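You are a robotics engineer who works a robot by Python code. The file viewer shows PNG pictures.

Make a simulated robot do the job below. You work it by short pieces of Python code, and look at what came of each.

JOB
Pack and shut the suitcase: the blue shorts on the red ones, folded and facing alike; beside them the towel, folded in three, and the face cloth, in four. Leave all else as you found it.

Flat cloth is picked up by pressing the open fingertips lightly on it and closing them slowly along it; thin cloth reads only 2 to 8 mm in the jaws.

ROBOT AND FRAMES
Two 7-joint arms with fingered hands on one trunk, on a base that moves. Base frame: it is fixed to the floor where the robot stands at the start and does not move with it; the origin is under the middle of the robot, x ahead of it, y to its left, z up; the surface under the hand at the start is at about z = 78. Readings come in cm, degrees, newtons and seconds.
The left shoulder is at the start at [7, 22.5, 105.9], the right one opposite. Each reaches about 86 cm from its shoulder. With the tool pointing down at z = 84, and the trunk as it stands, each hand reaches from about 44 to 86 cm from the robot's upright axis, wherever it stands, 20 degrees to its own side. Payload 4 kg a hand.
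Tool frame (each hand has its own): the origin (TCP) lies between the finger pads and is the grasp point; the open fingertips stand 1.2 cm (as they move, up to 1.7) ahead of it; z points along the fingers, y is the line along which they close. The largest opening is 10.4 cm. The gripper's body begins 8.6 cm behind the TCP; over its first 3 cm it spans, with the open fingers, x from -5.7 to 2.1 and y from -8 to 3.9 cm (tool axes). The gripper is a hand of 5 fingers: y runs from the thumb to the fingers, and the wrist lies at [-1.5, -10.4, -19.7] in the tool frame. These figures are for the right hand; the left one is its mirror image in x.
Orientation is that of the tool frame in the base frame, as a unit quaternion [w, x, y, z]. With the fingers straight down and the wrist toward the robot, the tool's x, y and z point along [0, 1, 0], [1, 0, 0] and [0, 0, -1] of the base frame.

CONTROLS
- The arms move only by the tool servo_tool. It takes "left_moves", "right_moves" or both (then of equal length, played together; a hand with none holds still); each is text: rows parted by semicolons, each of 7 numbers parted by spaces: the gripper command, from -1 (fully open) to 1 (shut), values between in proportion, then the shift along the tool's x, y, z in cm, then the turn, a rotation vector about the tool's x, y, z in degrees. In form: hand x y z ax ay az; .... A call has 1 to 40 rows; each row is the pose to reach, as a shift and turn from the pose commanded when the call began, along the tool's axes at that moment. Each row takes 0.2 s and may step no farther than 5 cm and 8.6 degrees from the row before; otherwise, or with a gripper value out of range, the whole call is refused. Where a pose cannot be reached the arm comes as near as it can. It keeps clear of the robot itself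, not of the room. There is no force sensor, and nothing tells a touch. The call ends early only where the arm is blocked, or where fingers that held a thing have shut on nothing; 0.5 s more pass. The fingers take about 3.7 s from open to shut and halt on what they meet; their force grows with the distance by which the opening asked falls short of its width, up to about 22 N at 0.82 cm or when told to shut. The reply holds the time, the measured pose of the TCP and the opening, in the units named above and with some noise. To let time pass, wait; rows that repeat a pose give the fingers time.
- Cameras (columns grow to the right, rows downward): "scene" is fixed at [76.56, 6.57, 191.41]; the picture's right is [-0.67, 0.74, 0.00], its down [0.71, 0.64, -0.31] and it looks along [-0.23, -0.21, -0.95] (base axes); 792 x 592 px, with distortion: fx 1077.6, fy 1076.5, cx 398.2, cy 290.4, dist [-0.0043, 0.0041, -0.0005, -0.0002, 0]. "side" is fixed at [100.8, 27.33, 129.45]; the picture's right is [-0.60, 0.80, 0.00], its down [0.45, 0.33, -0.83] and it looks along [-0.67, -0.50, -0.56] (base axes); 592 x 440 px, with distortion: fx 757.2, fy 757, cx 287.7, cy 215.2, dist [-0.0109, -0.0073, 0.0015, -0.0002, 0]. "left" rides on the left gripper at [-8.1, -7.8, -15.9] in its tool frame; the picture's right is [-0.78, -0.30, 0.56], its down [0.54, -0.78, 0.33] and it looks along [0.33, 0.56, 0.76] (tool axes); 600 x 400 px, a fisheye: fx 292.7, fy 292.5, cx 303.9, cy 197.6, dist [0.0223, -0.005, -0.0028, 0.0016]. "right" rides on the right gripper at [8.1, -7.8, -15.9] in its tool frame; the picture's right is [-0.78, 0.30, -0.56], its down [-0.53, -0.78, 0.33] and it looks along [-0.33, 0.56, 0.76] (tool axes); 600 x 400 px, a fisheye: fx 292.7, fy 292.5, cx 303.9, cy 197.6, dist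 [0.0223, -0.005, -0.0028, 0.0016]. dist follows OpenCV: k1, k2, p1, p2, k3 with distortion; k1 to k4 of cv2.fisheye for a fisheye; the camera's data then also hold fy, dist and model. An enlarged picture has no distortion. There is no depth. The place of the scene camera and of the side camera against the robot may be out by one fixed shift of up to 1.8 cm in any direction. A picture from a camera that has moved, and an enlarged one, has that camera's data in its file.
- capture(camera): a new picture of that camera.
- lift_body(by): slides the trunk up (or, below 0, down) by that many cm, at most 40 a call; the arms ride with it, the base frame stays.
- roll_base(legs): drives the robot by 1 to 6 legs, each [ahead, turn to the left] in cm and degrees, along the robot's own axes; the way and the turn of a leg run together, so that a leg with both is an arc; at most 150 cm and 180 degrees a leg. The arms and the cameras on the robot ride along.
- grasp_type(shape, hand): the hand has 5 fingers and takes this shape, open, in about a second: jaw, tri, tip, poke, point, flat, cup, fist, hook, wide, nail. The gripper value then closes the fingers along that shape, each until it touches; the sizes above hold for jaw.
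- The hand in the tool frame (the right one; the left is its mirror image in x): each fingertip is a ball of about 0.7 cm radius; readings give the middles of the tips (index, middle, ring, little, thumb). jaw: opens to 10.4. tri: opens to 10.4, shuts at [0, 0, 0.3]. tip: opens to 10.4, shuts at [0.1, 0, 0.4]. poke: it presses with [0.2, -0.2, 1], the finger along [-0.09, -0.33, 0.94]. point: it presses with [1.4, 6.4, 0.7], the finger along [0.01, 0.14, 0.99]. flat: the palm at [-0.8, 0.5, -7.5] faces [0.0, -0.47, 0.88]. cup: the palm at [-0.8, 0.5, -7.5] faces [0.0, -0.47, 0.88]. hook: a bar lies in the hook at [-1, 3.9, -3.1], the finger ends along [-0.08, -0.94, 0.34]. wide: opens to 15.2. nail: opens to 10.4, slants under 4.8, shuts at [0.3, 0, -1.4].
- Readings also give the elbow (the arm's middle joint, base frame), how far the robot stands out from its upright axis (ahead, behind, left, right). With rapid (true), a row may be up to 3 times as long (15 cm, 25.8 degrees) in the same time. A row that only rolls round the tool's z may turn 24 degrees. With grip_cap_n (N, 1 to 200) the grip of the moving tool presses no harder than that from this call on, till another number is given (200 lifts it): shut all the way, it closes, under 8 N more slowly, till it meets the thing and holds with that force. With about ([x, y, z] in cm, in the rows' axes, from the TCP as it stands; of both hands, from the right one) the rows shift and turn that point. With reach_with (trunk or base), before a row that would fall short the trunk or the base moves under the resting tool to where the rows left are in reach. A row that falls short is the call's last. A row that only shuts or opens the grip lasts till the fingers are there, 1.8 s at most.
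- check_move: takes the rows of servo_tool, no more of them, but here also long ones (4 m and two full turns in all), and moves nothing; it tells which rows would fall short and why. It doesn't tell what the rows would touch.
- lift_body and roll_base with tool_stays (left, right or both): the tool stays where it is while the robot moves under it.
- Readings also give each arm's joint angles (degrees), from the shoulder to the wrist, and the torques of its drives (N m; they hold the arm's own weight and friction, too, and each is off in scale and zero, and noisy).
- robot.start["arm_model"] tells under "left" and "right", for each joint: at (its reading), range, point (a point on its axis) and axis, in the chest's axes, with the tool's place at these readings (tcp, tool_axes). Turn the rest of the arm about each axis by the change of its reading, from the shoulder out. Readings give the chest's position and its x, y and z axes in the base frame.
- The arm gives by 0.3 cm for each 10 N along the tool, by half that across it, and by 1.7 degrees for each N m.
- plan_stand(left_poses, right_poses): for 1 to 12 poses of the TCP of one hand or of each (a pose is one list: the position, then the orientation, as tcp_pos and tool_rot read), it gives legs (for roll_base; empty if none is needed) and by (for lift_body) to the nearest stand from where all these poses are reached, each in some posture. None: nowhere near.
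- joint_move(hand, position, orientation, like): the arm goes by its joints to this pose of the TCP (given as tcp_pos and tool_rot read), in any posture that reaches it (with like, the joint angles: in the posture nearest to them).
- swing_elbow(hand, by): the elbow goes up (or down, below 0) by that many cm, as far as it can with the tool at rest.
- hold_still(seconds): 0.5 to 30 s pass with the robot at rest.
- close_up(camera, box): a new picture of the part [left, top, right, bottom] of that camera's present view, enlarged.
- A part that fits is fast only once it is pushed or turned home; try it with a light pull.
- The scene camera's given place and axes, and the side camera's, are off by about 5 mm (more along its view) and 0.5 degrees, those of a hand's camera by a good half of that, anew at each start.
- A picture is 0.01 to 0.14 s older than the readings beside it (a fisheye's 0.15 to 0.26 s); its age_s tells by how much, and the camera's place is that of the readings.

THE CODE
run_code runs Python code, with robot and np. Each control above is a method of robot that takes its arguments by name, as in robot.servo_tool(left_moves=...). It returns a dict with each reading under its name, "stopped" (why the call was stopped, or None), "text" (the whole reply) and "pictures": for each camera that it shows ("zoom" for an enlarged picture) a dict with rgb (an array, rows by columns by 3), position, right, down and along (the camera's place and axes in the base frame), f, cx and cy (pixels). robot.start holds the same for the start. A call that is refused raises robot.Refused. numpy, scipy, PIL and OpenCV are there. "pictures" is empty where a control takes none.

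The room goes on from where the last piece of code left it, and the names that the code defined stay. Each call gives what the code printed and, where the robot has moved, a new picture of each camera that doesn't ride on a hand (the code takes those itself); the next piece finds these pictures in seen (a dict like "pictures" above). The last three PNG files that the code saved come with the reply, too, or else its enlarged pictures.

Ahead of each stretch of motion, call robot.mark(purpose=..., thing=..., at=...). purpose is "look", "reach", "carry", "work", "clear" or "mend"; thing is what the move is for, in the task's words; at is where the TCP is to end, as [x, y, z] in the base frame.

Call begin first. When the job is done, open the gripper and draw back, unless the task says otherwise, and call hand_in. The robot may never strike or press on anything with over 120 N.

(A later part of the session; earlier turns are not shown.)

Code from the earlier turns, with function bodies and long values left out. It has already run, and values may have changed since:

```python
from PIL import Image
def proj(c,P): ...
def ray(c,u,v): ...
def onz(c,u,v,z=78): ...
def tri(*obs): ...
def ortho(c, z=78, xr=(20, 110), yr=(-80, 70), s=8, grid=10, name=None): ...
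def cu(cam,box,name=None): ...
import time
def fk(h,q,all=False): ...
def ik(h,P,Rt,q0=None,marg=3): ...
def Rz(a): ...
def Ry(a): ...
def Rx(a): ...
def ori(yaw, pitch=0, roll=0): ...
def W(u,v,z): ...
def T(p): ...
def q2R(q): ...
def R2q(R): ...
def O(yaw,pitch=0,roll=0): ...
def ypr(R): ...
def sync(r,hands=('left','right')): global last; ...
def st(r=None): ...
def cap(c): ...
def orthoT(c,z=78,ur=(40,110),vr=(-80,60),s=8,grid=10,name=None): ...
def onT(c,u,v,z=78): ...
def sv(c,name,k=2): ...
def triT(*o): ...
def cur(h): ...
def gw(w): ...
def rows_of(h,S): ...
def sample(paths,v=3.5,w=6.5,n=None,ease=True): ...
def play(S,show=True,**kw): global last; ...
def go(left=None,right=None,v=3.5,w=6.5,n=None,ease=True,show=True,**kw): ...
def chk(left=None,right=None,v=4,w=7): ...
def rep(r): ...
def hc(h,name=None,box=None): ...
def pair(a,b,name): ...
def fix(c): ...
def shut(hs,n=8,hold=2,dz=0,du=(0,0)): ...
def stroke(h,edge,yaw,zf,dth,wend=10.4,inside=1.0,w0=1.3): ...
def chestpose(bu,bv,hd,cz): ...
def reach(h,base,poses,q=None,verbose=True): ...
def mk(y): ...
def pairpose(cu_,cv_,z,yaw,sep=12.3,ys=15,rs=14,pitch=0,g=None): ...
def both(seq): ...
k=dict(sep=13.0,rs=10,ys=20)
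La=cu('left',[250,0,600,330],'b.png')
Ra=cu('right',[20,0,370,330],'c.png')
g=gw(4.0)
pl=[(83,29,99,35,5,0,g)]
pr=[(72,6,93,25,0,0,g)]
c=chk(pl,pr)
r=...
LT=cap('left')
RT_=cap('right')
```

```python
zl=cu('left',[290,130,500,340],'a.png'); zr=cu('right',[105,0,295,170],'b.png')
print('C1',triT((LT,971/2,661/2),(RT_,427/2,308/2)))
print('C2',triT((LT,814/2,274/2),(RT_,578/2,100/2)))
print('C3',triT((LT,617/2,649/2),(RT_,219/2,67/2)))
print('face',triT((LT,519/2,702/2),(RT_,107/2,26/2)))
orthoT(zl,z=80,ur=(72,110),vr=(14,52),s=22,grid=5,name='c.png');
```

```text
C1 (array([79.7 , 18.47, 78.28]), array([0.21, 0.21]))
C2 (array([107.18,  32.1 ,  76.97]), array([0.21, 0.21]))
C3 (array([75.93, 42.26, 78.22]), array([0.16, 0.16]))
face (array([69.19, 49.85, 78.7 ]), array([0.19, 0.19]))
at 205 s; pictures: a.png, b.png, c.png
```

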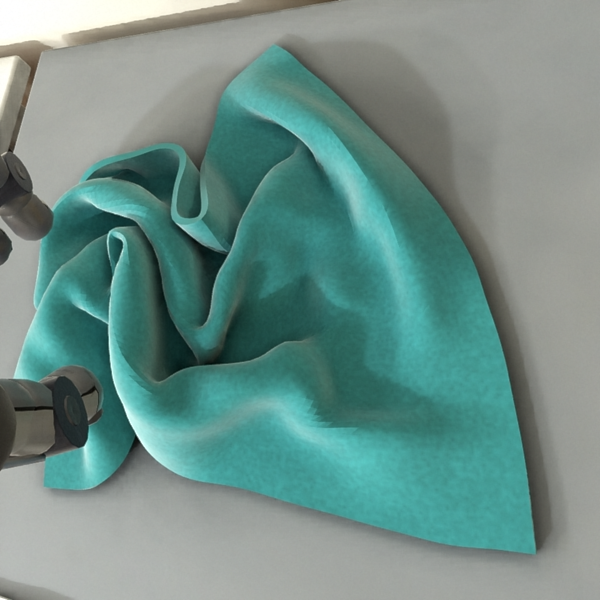

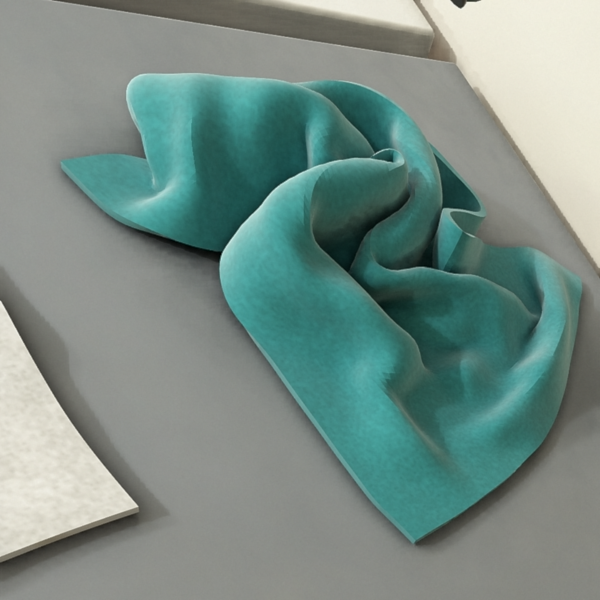

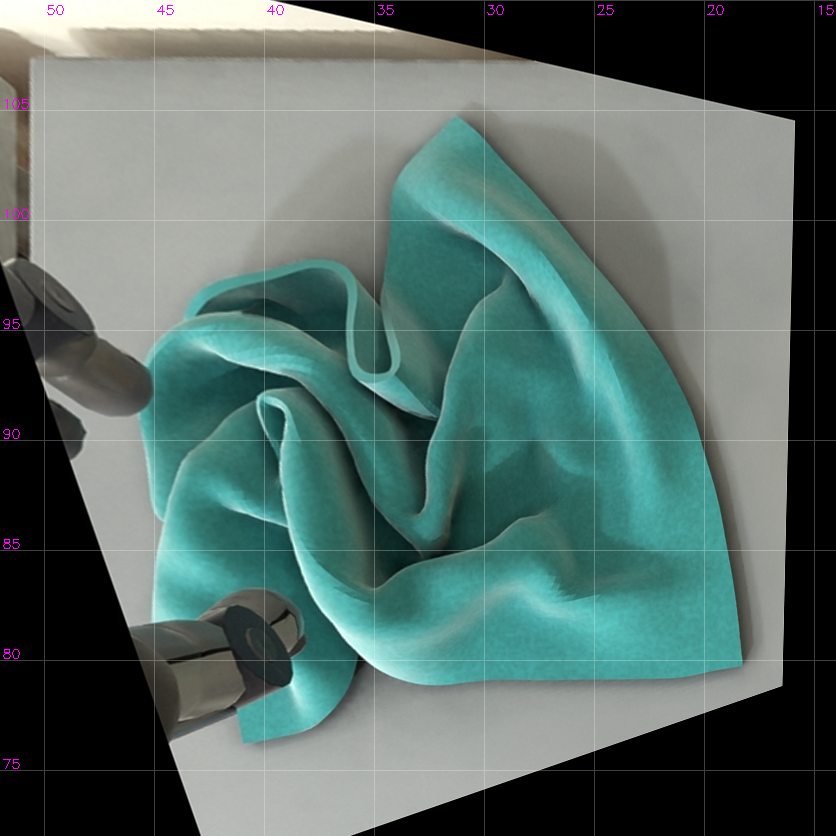

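```python
g=gw(3.2)
pl=[(83,23,88,65,5,0,g),(82.6,20.5,82.5,78,6,0,g),(82.6,20.5,79.15,78,6,0,g)]
pr=[(70,-10,96,25,0,0,gw(6)),(68,-16,98,25,0,0,gw(7)),(68,-17,98.5,25,0,0,gw(7))]
c=chk(pl,pr)
if 'every row' in c['text']:
    r=go(pl,pr,v=3.0); rep(r)
    a=hc('left')
    r=shut(['left'],8,2); rep(r)
    pair(a,hc('left'),'a.png')
```

```text
7 rows: every row is in reach
left fingertips at the last pose, as now bent (base frame): [[86.3, 10.3, 79.0], [84.7, 10.8, 79.0], [83.2, 11.4, 79.4], [81.8, 12.1, 80.7], [83.8, 5.3, 78.6]]
right fingertips at the last pose, as now bent (base frame): [[67.1, -25.7, 98.1], [67.6, -27.3, 98.1], [68.1, -28.8, 98.5], [68.7, -30.3, 99.7], [61.9, -27.8, 98.2]]
t 208.5 stopped None | base [24.2  1.9] hd 9.7 chest z 119.73
  left [82.67 20.46 79.57] [78.1  5.6 -0. ] w 3.14 err [ 0.07 -0.04  0.42] q [66.5, 2.6, -91.5, 57.5, 37.2, -101.6, 126.9] elb [ 57.  30. 106.]
  right [ 67.95 -16.86  98.55] [24.8  0.1  0.1] w 7.02 err [-0.05  0.14  0.05] q [34.5, 80.4, -35.3, 142.2, 59.2, -68.9, 45.8] elb [ 45. -50. 115.]
   left [[-0.54, 2.2, 0.39], [1.1, 2.27, 0.41], [2.74, 2.42, -0.02], [4.22, 2.55, -1.23], [0.16, -2.27, 0.21]] [14.24, 1.73, 4.36, 0.96, -0.11, 0.02, 0.01]
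   right [[0.56, 4.21, 0.33], [-1.19, 4.18, 0.43], [-2.84, 4.23, -0.04], [-4.33, 4.54, -1.27], [0.04, -4.18, 0.3]] [8.23, 9.33, 4.49, 0.6, -0.7, 0.36, 0.2]
t 211.3 stopped None | base [24.2  1.9] hd 9.7 chest z 119.73
  left [82.63 20.51 79.33] [77.9  6.1  0.1] w 0.58 err [0.03 0.01 0.18] q [66.3, 2.4, -91.8, 57.3, 37.0, -101.6, 127.0] elb [ 57.  30. 106.]
  right [ 68.02 -16.89  98.52] [24.8 -0.1  0.1] w 7.02 err [0.02 0.11 0.02] q [34.5, 80.4, -35.3, 142.2, 59.2, -68.8, 45.8] elb [ 45. -50. 115.]
   left [[-0.54, 0.79, 0.24], [1.14, 0.98, 0.32], [2.72, 0.57, 0.0], [4.28, 0.71, -1.22], [-0.15, 0.11, -0.2]] [16.44, 0.98, 5.2, 1.16, -0.39, -0.29, 0.04]
   right [[0.56, 4.21, 0.33], [-1.19, 4.18, 0.43], [-2.84, 4.23, -0.04], [-4.33, 4.54, -1.27], [0.04, -4.18, 0.3]] [7.96, 9.22, 4.42, 0.75, -0.68, 0.37, 0.16]
at 211 s; pictures: scene, side, a.png
```

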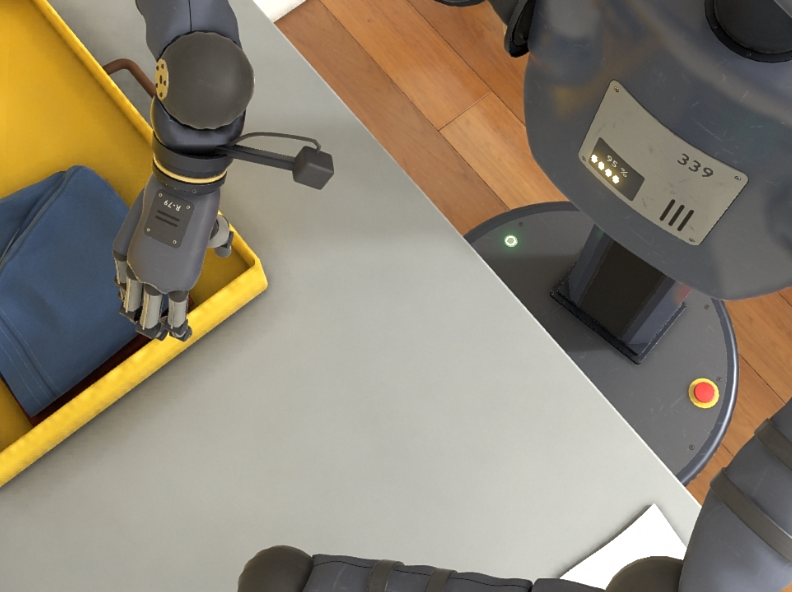

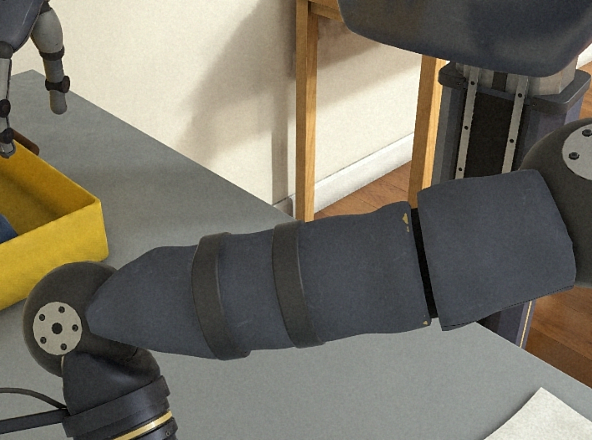

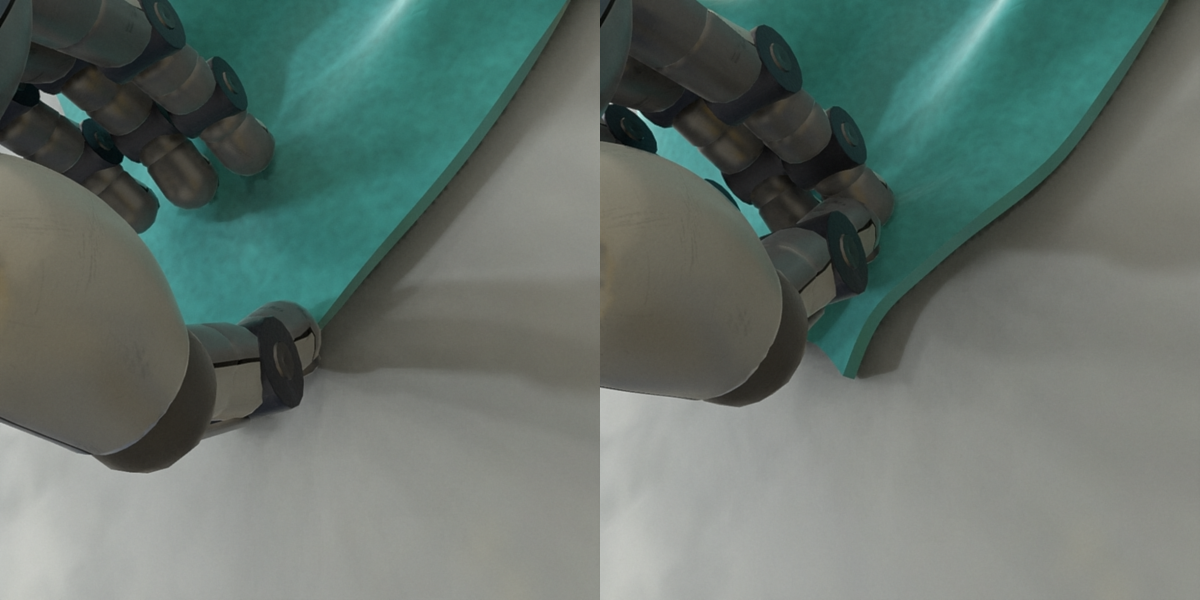

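```python
r=go([(82.6,20.3,82.5)],v=1.2); rep(r)
hc('left','a.png'); cu('right',[0,0,150,130],'b.png');
```

```text
!! stopped in row 5 (left hand): the held thing left the tool; the commanded pose is now the measured one []
t: 212.7
left_tcp_pos: [84.73, 7.63, 82.53]
left_tool_rot: [0.008, 0.179, 0.982, 0.051]
left_gripper_width: 0.0
left_shape: jaw
left_fingertips: [[-0.66, 0.25, 0.44], [0.99, 0.34, 0.42], [2.67, 0.37, 0.04], [4.23, 0.64, -1.2], [0.23, -0.44, 0.23]]
left_joint angles: [68.6, 4.0, -89.9, 61.9, 37.8, -105.8, 126.6]
left_joint torques: [18.14, 0.54, 6.02, 0.91, -0.84, -0.44, 0.02]
left_elbow: [61.6, 21.5, 107.7]
right_tcp_pos: [64.71, -26.98, 98.51]
right_tool_rot: [-0.001, 0.601, 0.799, 0.0]
right_gripper_width: 7.02
right_shape: jaw
right_fingertips: [[0.56, 4.21, 0.33], [-1.19, 4.18, 0.43], [-2.
t 212.7 stopped stopped in row 5 (left hand): the held thing left the tool; the commanded pose is now the measured one | base [24.2  1.9] hd 9.7 chest z 119.73
  left [82.6  20.36 82.53] [78.   5.9  0.1] w 0.0 err [0.   0.06 0.03] q [68.6, 4.0, -89.9, 61.9, 37.8, -105.8, 126.6] elb [ 58.  31. 108.]
  right [ 68.05 -16.88  98.51] [24.8 -0.1  0.1] w 7.02 err [0.05 0.12 0.01] q [34.5, 80.4, -35.3, 142.2, 59.2, -68.9, 45.8] elb [ 45. -50. 115.]
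   left [[-0.66, 0.25, 0.44], [0.99, 0.34, 0.42], [2.67, 0.37, 0.04], [4.23, 0.64, -1.2], [0.23, -0.44, 0.23]] [18.14, 0.54, 6.02, 0.91, -0.84, -0.44, 0.02]
   right [[0.56, 4.21, 0.33], [-1.19, 4.18, 0.43], [-2.84, 4.23, -0.04], [-4.33, 4.54, -1.27], [0.04, -4.18, 0.3]] [7.85, 9.43, 4.47, 0.64, -0.67, 0.38, 0.21]
at 213 s; pictures: scene, side, a.png, b.png
```

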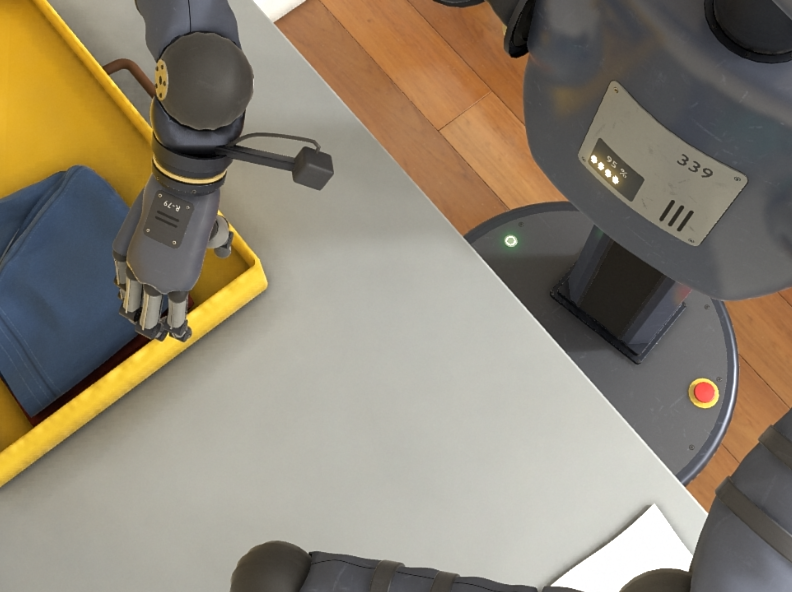

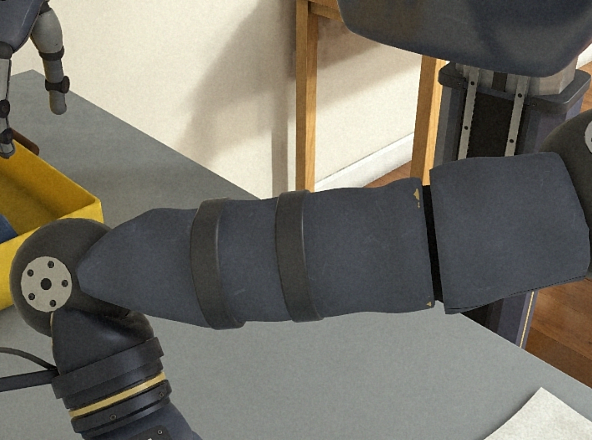

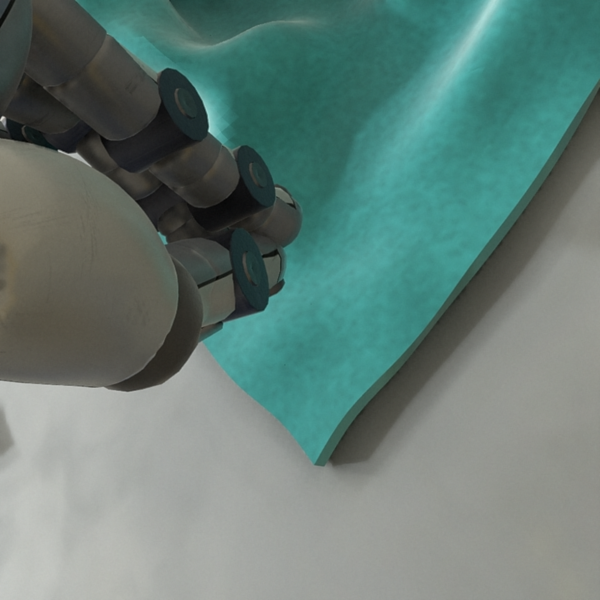

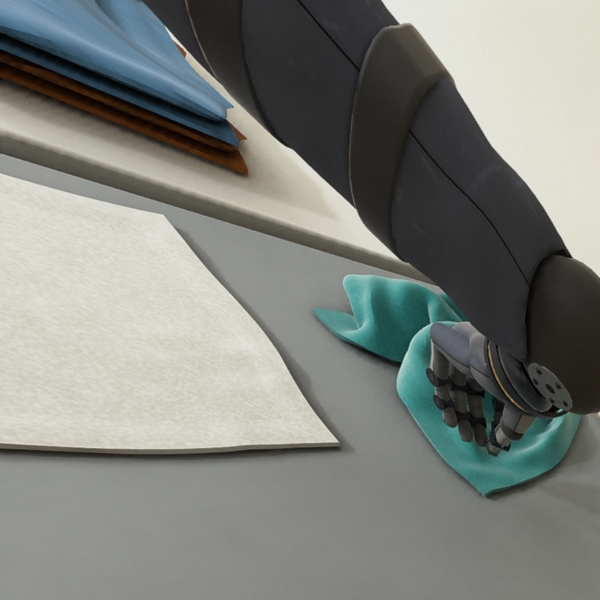

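```python
a=hc('left')
c1=onT(a,321,462,78.6); e1=onT(a,520,205,78.8); e2=onT(a,200,343,78.6); print(c1,e1,e2)
d1=(e1-c1)[:2]/np.linalg.norm((e1-c1)[:2]); d2=(e2-c1)[:2]/np.linalg.norm((e2-c1)[:2]); dg=(d1+d2)/np.linalg.norm(d1+d2); yw=np.degrees(np.arctan2(dg[1],dg[0])); print(yw)
p=c1[:2]+dg*(1.4+3.6); g=gw(5.8)
robot.mark(purpose='mend',thing='towel',at=W(p[0],p[1],79.3).round(1).tolist())
r=go([(p[0],p[1],82.8,yw+8,2,0,gw(4.5)),(p[0],p[1],81.8,yw,1,0,g),(p[0],p[1],79.3,yw,1,0,g)],v=1.5); rep(r)
a=hc('left')
r=shut(['left'],14,2); rep(r)
pair(a,hc('left'),'a.png')
```

```text
[79.83 17.29 78.6 ] [87.34 18.91 78.8 ] [78.14 22.03 78.6 ]
60.89803816966743
t 216.7 stopped None | base [24.2  1.9] hd 9.7 chest z 119.75
  left [82.29 21.66 79.49] [60.6  0.9  0.1] w 5.74 err [ 0.03 -0.    0.19] q [66.9, 13.1, -92.2, 72.4, 36.0, -93.0, 116.4] elb [ 56.  36. 107.]
  right [ 68.01 -16.88  98.52] [24.8 -0.1  0.1] w 7.02 err [0.01 0.12 0.02] q [34.4, 80.4, -35.3, 142.2, 59.1, -68.8, 45.8] elb [ 45. -50. 115.]
   left [[-0.6, 3.55, 0.38], [1.04, 3.5, 0.4], [2.7, 3.65, 0.1], [4.36, 3.83, -1.18], [0.12, -3.68, 0.23]] [16.35, 2.43, 6.14, 1.38, -0.58, -0.12, 0.06]
   right [[0.56, 4.21, 0.33], [-1.19, 4.18, 0.43], [-2.84, 4.23, -0.04], [-4.33, 4.54, -1.27], [0.04, -4.18, 0.3]] [7.55, 9.14, 4.6, 0.63, -0.61, 0.43, 0.17]
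t 221.3 stopped None | base [24.2  1.9] hd 9.7 chest z 119.74
  left [82.26 21.68 79.45] [60.8  1.   0.2] w 0.8 err [-0.    0.02  0.15] q [66.9, 13.1, -92.3, 72.4, 35.9, -93.1, 116.5] elb [ 56.  36. 107.]
  right [ 68.03 -16.87  98.51] [24.8 -0.1  0.1] w 7.02 err [0.03 0.13 0.01] q [34.4, 80.4, -35.3, 142.2, 59.1, -68.8, 45.8] elb [ 45. -50. 115.]
   left [[-0.75, 1.22, 0.34], [1.22, 1.07, 0.36], [2.76, 0.71, 0.01], [4.25, 0.87, -1.17], [-0.21, -0.55, 0.08]] [16.29, 1.7, 6.18, 1.53, -0.39, -0.15, 0.01]
   right [[0.56, 4.21, 0.33], [-1.19, 4.18, 0.43], [-2.84, 4.23, -0.04], [-4.33, 4.54, -1.27], [0.04, -4.18, 0.3]] [8.11, 9.41, 4.5, 0.66, -0.62, 0.4, 0.21]
at 221 s; pictures: scene, side, a.png
```

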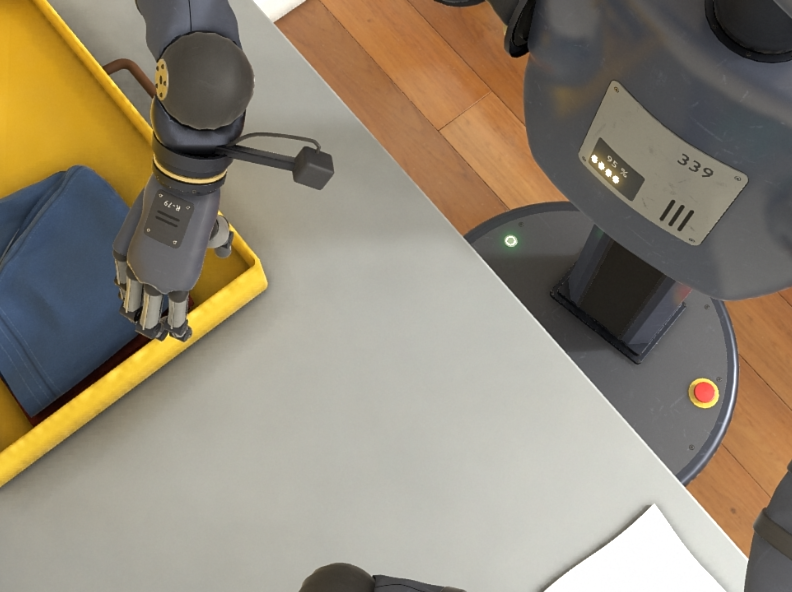

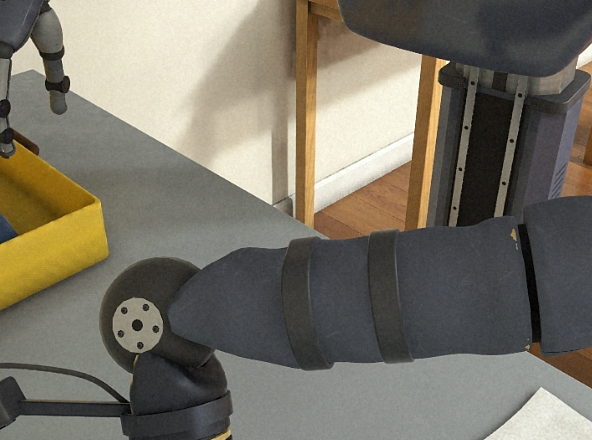

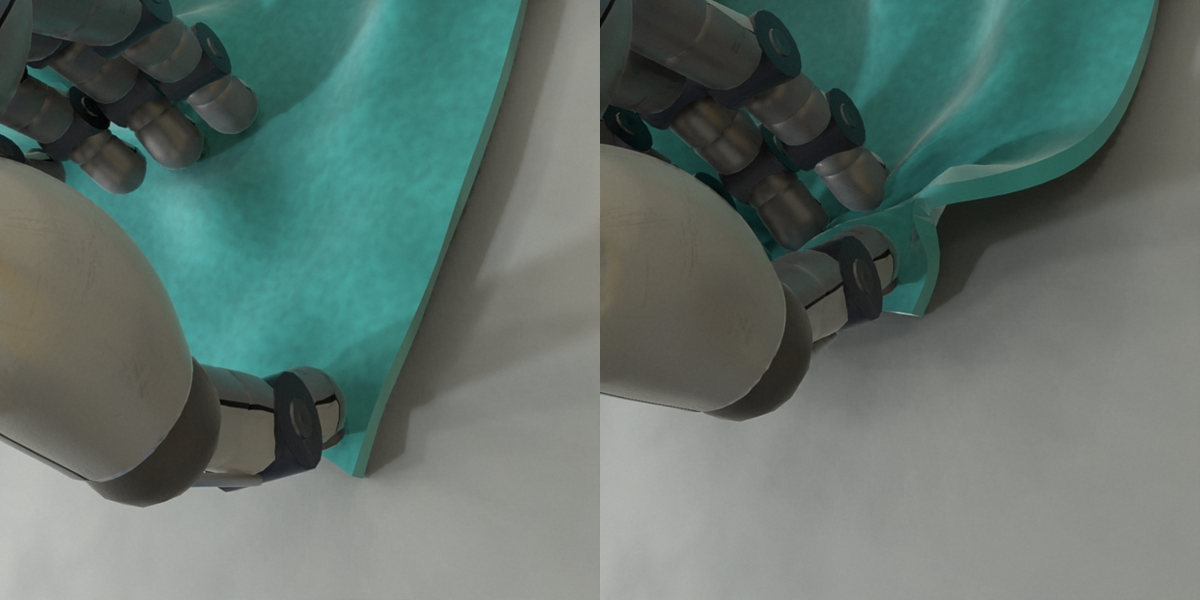

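```python
robot.mark(purpose='work',thing='towel',at=W(80,12,137).round(1).tolist())
pl=[(84,22,88,55,3,0),(86,22,104,35,12,0),(84,18,119,15,25,0)]
c=chk(pl)
if 'every row' in c['text']:
    r=go(pl,v=3); 
    r=robot.lift_body(by=18); sync(r); st()
    pl=[(79,10,137,5,30,0)]
    c=chk(pl)
    if 'every row' in c['text']: r=go(pl,v=2); rep(r)
LT=cap('left');RT_=cap('right');sv(LT,'b.png');sv(RT_,'c.png')
```

```text
11 rows: every row is in reach
left fingertips at the last pose, as now bent (base frame): [[87.1, 4.6, 119.2], [86.7, 6.4, 119.2], [86.1, 8.0, 119.3], [85.6, 9.4, 120.5], [85.3, 4.9, 118.7]]
t 225.2 stopped None | base [24.2  1.9] hd 9.7 chest z 119.69
  left [ 83.95  18.07 118.98] [15.  25.1 -0.1] w 0.56 err [-0.05  0.07 -0.02] q [101.7, 26.7, -81.1, 104.9, 42.2, -91.2, 78.6] elb [ 55.  43. 126.]
  right [ 68.05 -16.85  98.51] [24.8 -0.1  0.1] w 7.02 err [0.05 0.15 0.01] q [34.5, 80.4, -35.2, 142.2, 59.3, -68.9, 45.8] elb [ 45. -50. 115.]
t 228.2 stopped None | base [24.2  1.9] hd 9.7 chest z 137.87
  left [ 84.02  18.12 136.89] [15.2 25.  -0.3] w 0.56 err [0. 0. 0.] q [101.4, 26.8, -81.2, 105.0, 41.9, -91.1, 78.8] elb [ 55.  43. 144.]
  right [ 68.11 -16.86 116.4 ] [24.8 -0.1  0.1] w 7.02 err [0. 0. 0.] q [33.2, 80.2, -34.5, 142.1, 58.7, -68.8, 45.7] elb [ 45. -50. 133.]
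3 rows: every row is in reach
left fingertips at the last pose, as now bent (base frame): [[81.0, -2.7, 137.4], [80.7, -1.1, 137.2], [80.1, 0.6, 137.4], [79.8, 2.2, 138.5], [79.3, -2.5, 136.9]]
t 230.3 stopped None | base [24.2  1.9] hd 9.7 chest z 137.72
  left [ 78.97   9.9  137.09] [ 4.9 29.9 -0.1] w 0.56 err [-0.03 -0.1   0.09] q [102.3, 21.4, -81.3, 115.1, 39.0, -93.4, 84.0] elb [ 56.  40. 145.]
  right [ 68.09 -16.88 116.48] [24.8  0.   0.2] w 7.02 err [-0.03 -0.01  0.08] q [33.6, 80.2, -34.3, 142.2, 59.1, -69.1, 45.6] elb [ 45. -50. 133.]
   left [[-0.45, 1.48, 0.42], [1.14, 1.03, 0.35], [2.81, 0.54, -0.04], [4.26, 0.69, -1.17], [-0.48, -0.29, 0.15]] [16.25, 2.93, 8.52, -2.21, -1.44, 0.15, 0.08]
   right [[0.56, 4.21, 0.33], [-1.19, 4.18, 0.43], [-2.84, 4.23, -0.04], [-4.33, 4.54, -1.27], [0.04, -4.18, 0.3]] [7.48, 9.57, 4.53, 0.63, -0.71, 0.39, 0.18]
at 231 s; pictures: scene, side, b.png, c.png
```

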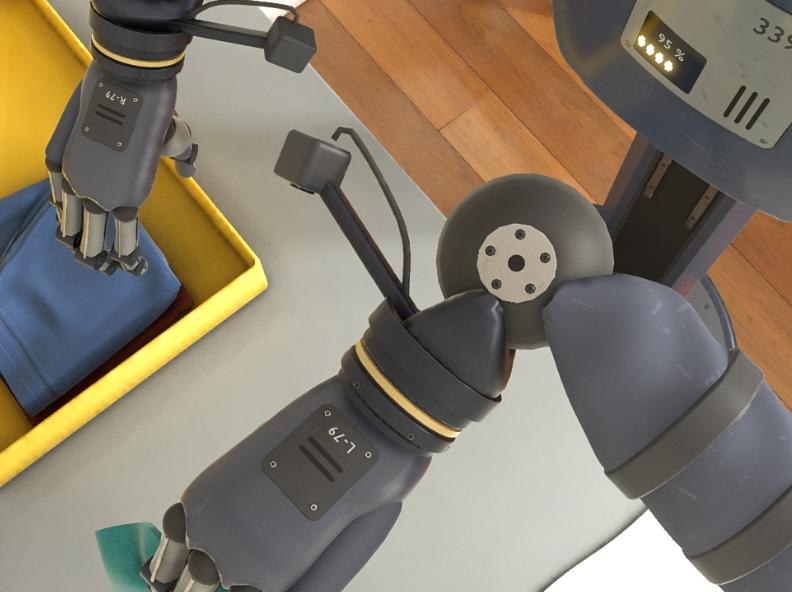

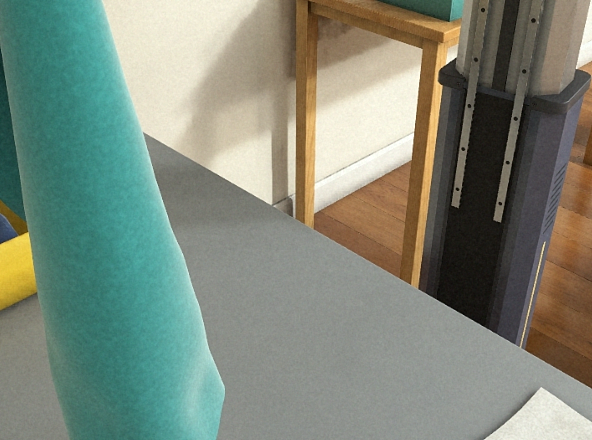

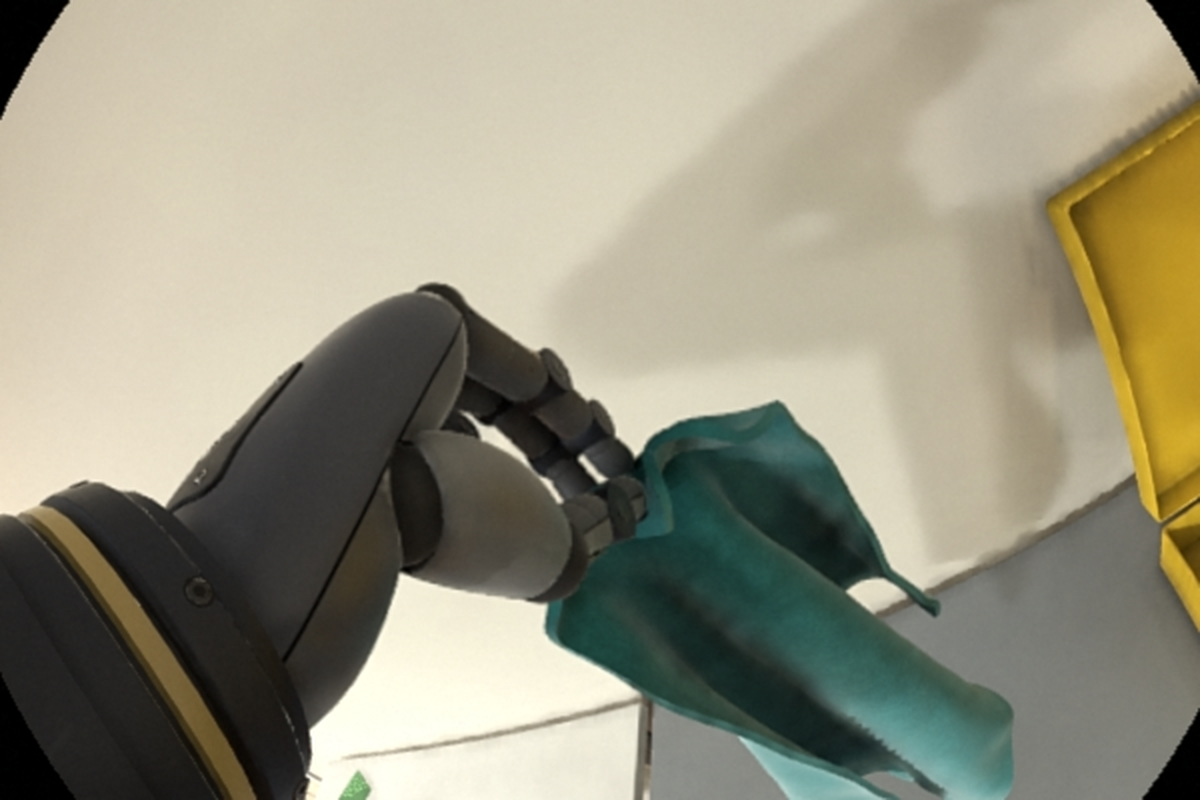

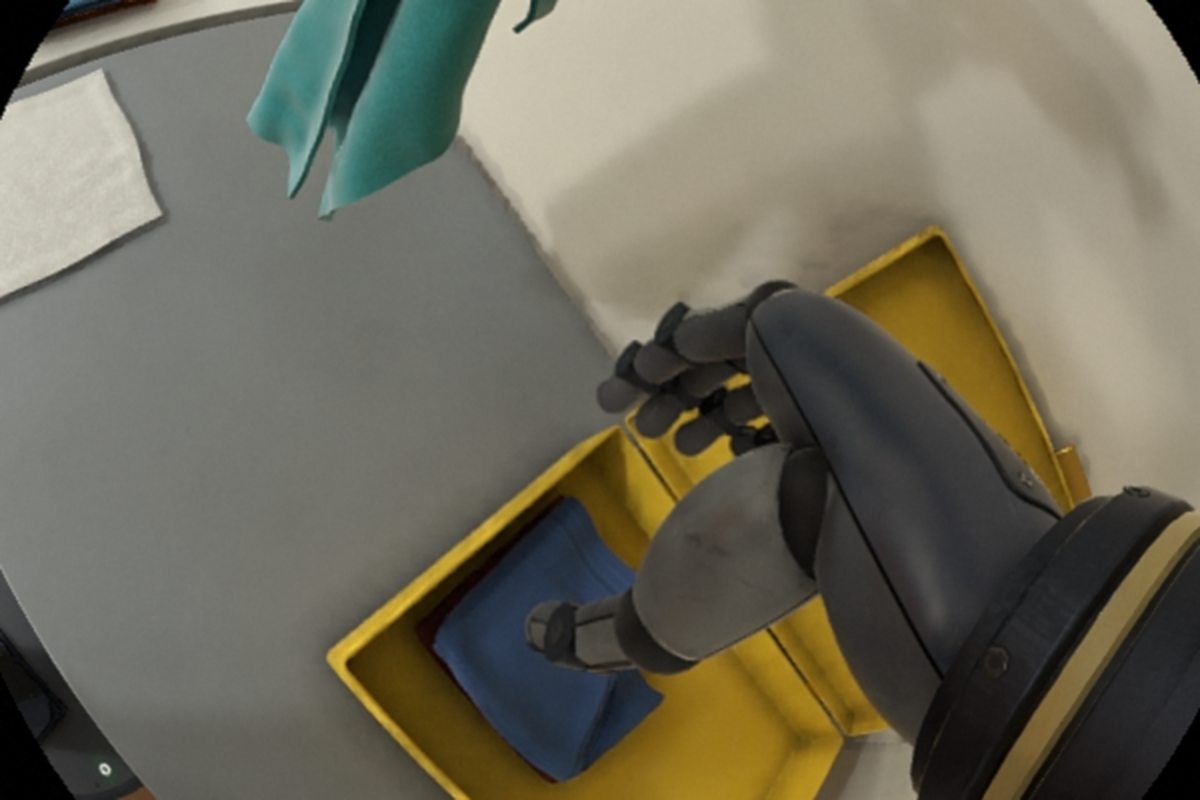

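```python
sc=fix(seen['scene']); sd=fix(seen['side'])
print('C2',triT((LT,938/2,614/2),(RT_,516/2,32/2)),triT((LT,938/2,614/2),(sc,96,533)),triT((RT_,516/2,32/2),(sc,96,533)))
print('low corners',triT((RT_,322/2,218/2),(LT,945/2,797/2)))
zl=cu('left',[370,190,490,320],'a.png'); zr=cu('right',[220,0,300,50],'b.png'); zs=fix(cu('scene',[60,490,200,592],'c.png'))
```

```text
C2 (array([ 83.26,   4.29, 114.86]), array([0.73, 0.73])) (array([ 83.38,   1.9 , 118.59]), array([2.18, 2.18])) (array([ 83.09,   1.73, 116.5 ]), array([2.82, 2.82]))
low corners (array([79.3 , 10.55, 89.89]), array([0.14, 0.14]))
at 235 s; pictures: a.png, b.png, c.png
```

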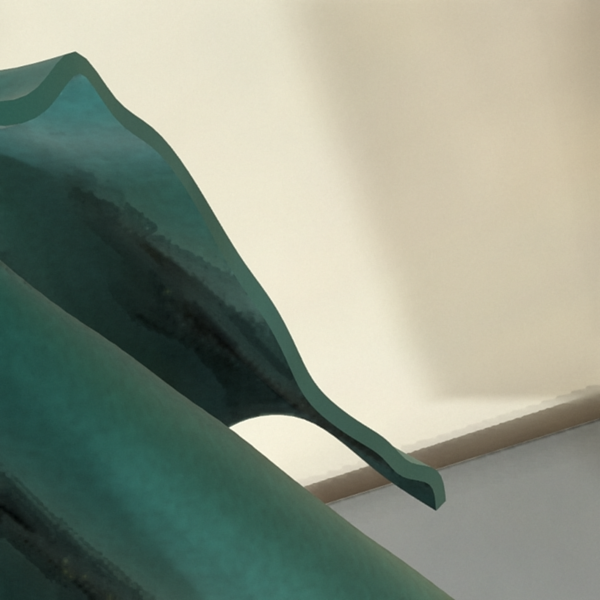

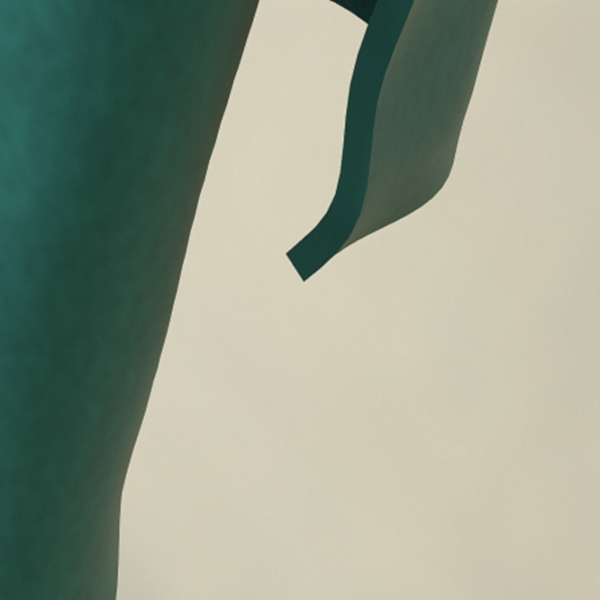

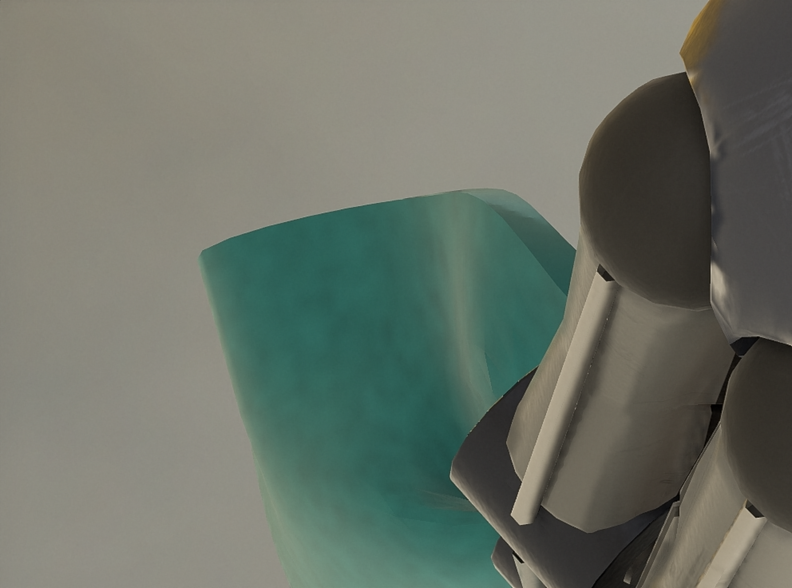

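```python
print(triT((zl,441,490),(zr,295,268)))
def edge3d(cA,ptsA,cB,polyB):
    # intersect rays of points in A with the ruled surface of polyline in B
    out=[]
    P=np.array(polyB,float); D=np.vstack([P[i]+(P[i+1]-P[i])*f for i in range(len(P)-1) for f in np.linspace(0,1,15)])
    for a in ptsA:
        best=min((tri((cA,*a),(cB,*b)) for b in D),key=lambda t:t[1][0]); out.append((T(best[0]).round(1),best[1][0]))
    return out
for o in edge3d(zr,[(295,268),(345,205),(355,110),(390,10)],zl,[(445,490),(400,455),(315,400),(280,330),(230,245),(170,150),(80,60)]): print(o)
print()
for o in edge3d(zr,[(400,215),(447,180)],zl,[(436,510),(385,478),(320,425),(270,414),(230,427)]): print(o)
print('scene far pt',onT(zs,201,255,112),onT(zs,201,255,116),onT(zs,500,190,118),onT(zs,500,190,125))
Lb=cu('left',[200,150,560,400],'a.png'); Rb=cu('right',[100,0,300,130],'b.png'); cu('side',[0,0,260,440],'c.png');
```

```text
(array([ 84.6 ,   4.92, 113.72]), array([0.91, 0.91]))
(array([ 84.5,   4.8, 113.8]), np.float64(0.93))
(array([ 83.9,   4.5, 115.4]), np.float64(0.57))
(array([ 82.8,   4.3, 117.2]), np.float64(0.56))
(array([ 81.9,   4. , 118.9]), np.float64(0.4))

(array([ 86.1,   5.6, 114.2]), np.float64(0.01))
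(array([ 88.6,   6.7, 113.9]), np.float64(0.04))
scene far pt [ 85.87  -1.46 112.  ] [ 85.25  -0.47 116.  ] [ 81.78   1.64 118.  ] [ 81.01   3.22 125.  ]
at 238 s; pictures: a.png, b.png, c.png
```

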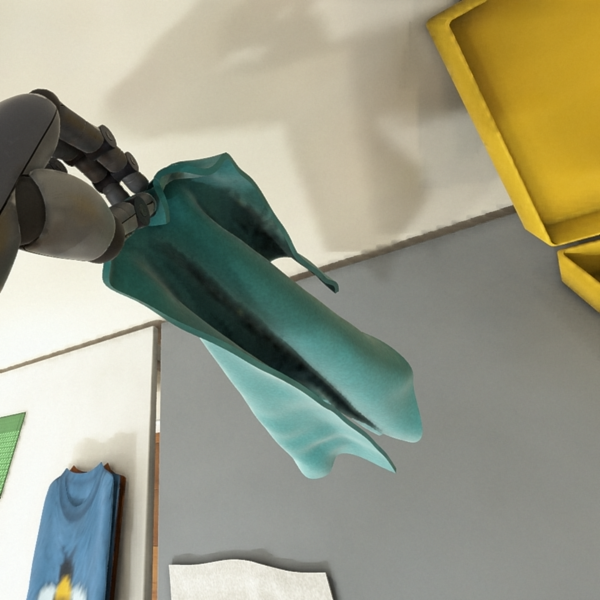

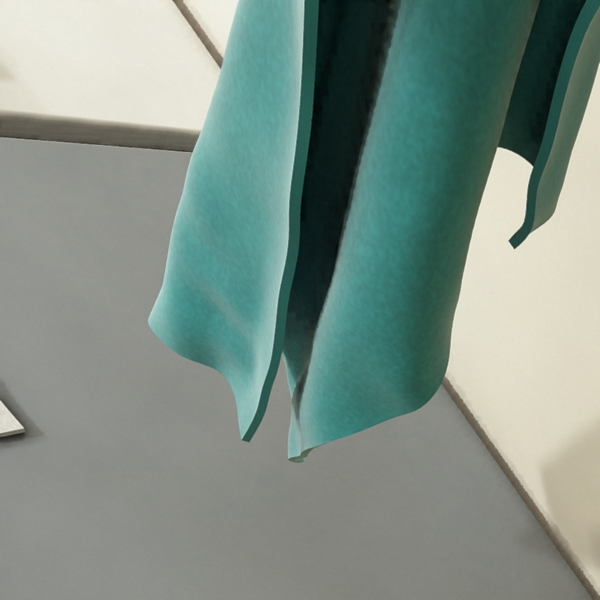

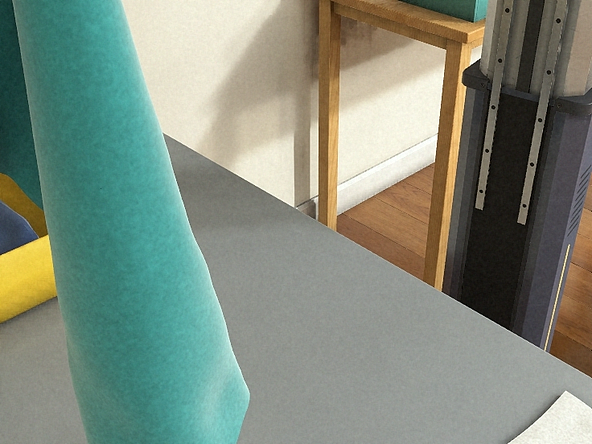

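```python
robot.mark(purpose='reach',thing='towel',at=W(84.8,5.2,116.5).round(1).tolist())
g=gw(5.5)
pr=[(72,-10,116.5,-10,0,48,gw(6)),(79.4,-0.8,116.5,-48,0,90,g)]
c=chk(None,pr)
if 'every row' in c['text']: r=go(None,pr,v=3,w=7.5)
LT=cap('left');RT_=cap('right');sv(LT,'b.png');sv(RT_,'c.png')
```

```text
17 rows: every row is in reach
right fingertips at the last pose, as now bent (base frame): [[80.9, -16.1, 117.2], [80.9, -16.1, 115.5], [80.5, -16.4, 113.8], [79.6, -17.3, 112.3], [76.2, -9.2, 116.6]]
t 242.8 stopped None | base [24.2  1.9] hd 9.7 chest z 137.69
  left [ 78.96   9.94 137.05] [ 4.7 30.1  0.3] w 0.56 err [-0.04 -0.06  0.05] q [102.4, 21.3, -81.4, 115.2, 38.7, -93.6, 83.9] elb [ 56.  40. 145.]
  right [ 79.28  -0.87 116.64] [-47.8   0.2  90.1] w 5.56 err [-0.12 -0.07  0.14] q [-2.1, 16.6, -30.0, 122.1, -53.7, -45.2, 149.7] elb [ 37. -27. 106.]
at 243 s; pictures: scene, side, b.png, c.png
```

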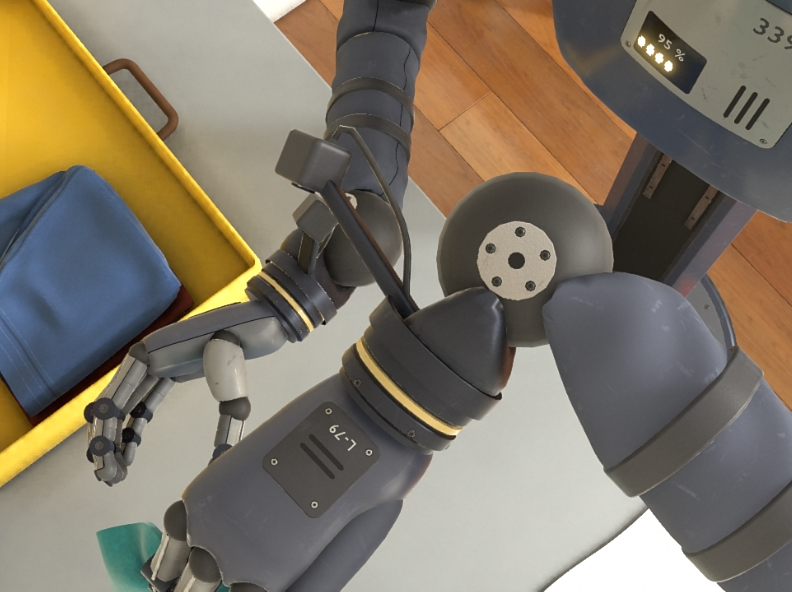

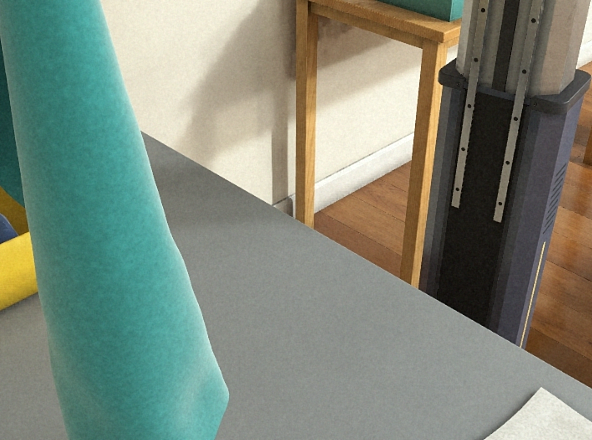

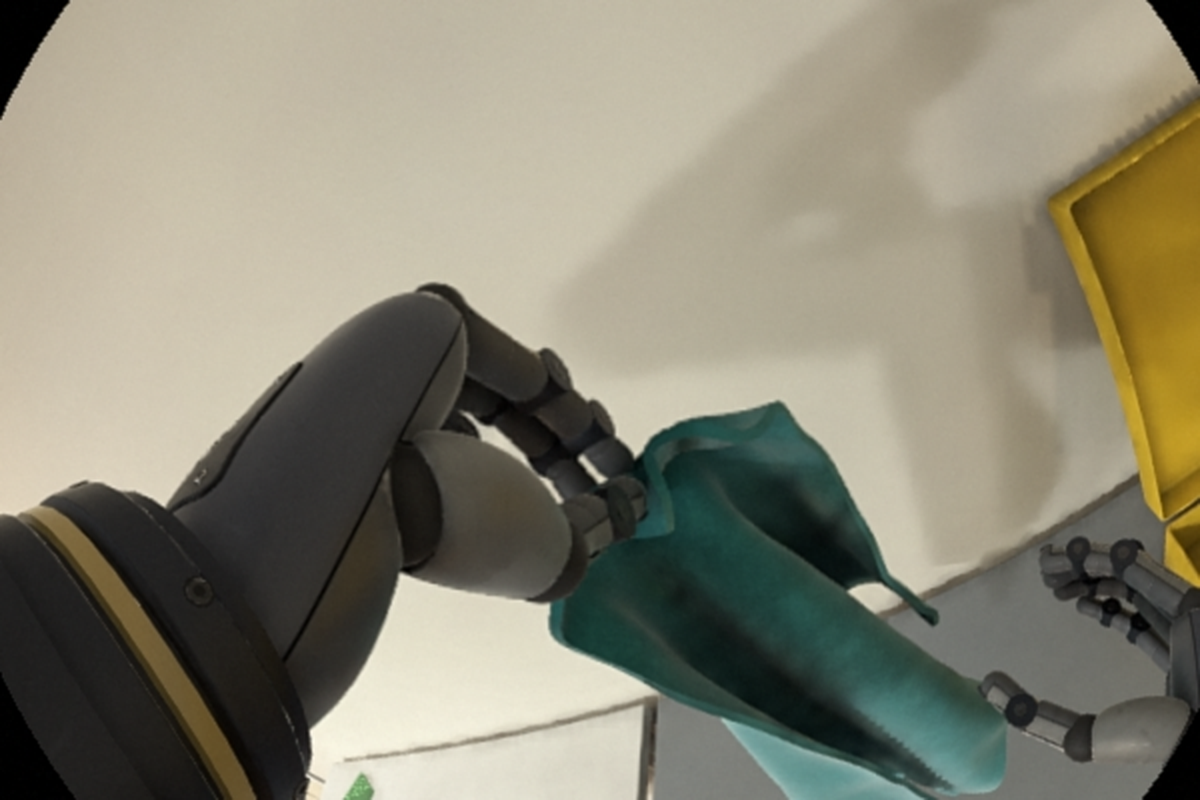

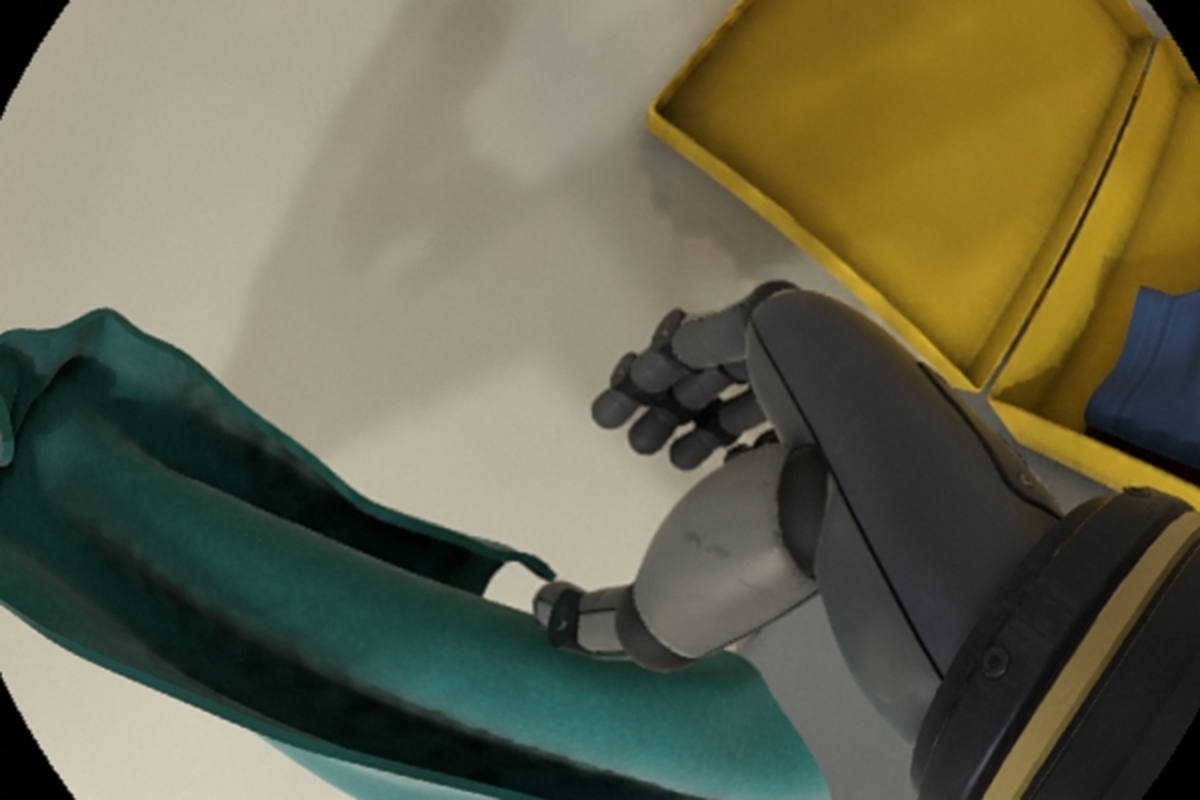

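```python
print(triT((LT,936/2,623/2),(RT_,553/2,579/2)))
for o in edge3d(RT_,[(540/2,565/2),(510/2,552/2),(460/2,535/2),(400/2,515/2)],LT,[(938/2,620/2),(915/2,602/2),(888/2,580/2),(868/2,535/2),(825/2,460/2)]): print(o)
for i in range(4):
    a=cu('right',[230,255,300,325]); 
    Image.fromarray(a['rgb']).resize((300,300)).save('t%d.jpg'%i); time.sleep(0.25)
Image.fromarray(np.hstack([np.array(Image.open('t%d.jpg'%i)) for i in range(4)])).save('a.png')
```

```text
(array([ 83.83,   4.47, 114.06]), array([0.09, 0.09]))
(array([ 84.5,   4.6, 114.6]), np.float64(0.0))
(array([ 88. ,   6.3, 114.8]), np.float64(0.02))
(array([ 85.9,   5.8, 118. ]), np.float64(0.0))
(array([ 83.6,   5.2, 121.2]), np.float64(0.0))
at 243 s; pictures: a.png
```

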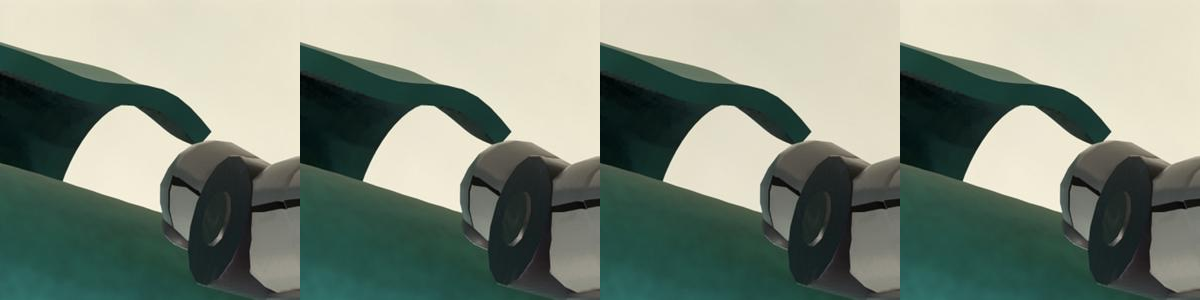

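```python
g=gw(4.0)
pr=[(81.8,2.9,116.7,-53,0,90,g),(85.3,4.5,116.7,-56,0,90,g)]
r=go(None,pr,v=1.5)
a=hc('right'); la=cu('left',[400,240,540,380])
r=shut(['right'],6,2,du=(-0.2,0.4)); rep(r)
pair(a,hc('right'),'a.png'); pair(la,cu('left',[400,240,540,380]),'b.png')
```

```text
t 244.7 stopped None | base [24.2  1.9] hd 9.7 chest z 137.77
  left [ 78.96   9.95 137.05] [ 4.7 30.2  0.2] w 0.56 err [-0.04 -0.05  0.05] q [102.3, 21.3, -81.5, 115.3, 38.6, -93.5, 84.0] elb [ 56.  40. 145.]
  right [ 85.2    4.44 116.91] [-55.8   0.1  90.2] w 3.8 err [-0.1  -0.06  0.21] q [8.7, 1.9, -31.9, 106.0, -63.7, -50.2, 150.6] elb [ 42. -18. 105.]
t 249.4 stopped None | base [24.2  1.9] hd 9.7 chest z 137.7
  left [ 78.96   9.95 137.05] [ 4.7 30.1  0.3] w 0.56 err [-0.04 -0.05  0.05] q [102.4, 21.3, -81.5, 115.2, 38.7, -93.6, 83.9] elb [ 56.  40. 145.]
  right [ 84.99   4.88 116.81] [-55.8   0.1  90.2] w 0.54 err [-0.11 -0.02  0.11] q [8.9, 1.7, -32.7, 105.8, -64.2, -51.0, 151.0] elb [ 42. -18. 105.]
   left [[-0.45, 1.48, 0.42], [1.14, 1.03, 0.35], [2.81, 0.54, -0.04], [4.26, 0.69, -1.17], [-0.48, -0.29, 0.15]] [16.04, 3.03, 8.22, -2.04, -1.43, 0.1, 0.07]
   right [[0.75, 0.9, 0.49], [-1.09, 0.9, 0.15], [-2.75, 0.45, 0.11], [-4.21, 0.69, -1.15], [0.27, -0.66, 0.1]] [10.61, -4.0, 0.67, 6.75, -1.13, 0.43, 0.18]
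at 251 s; pictures: scene, side, a.png, b.png
```

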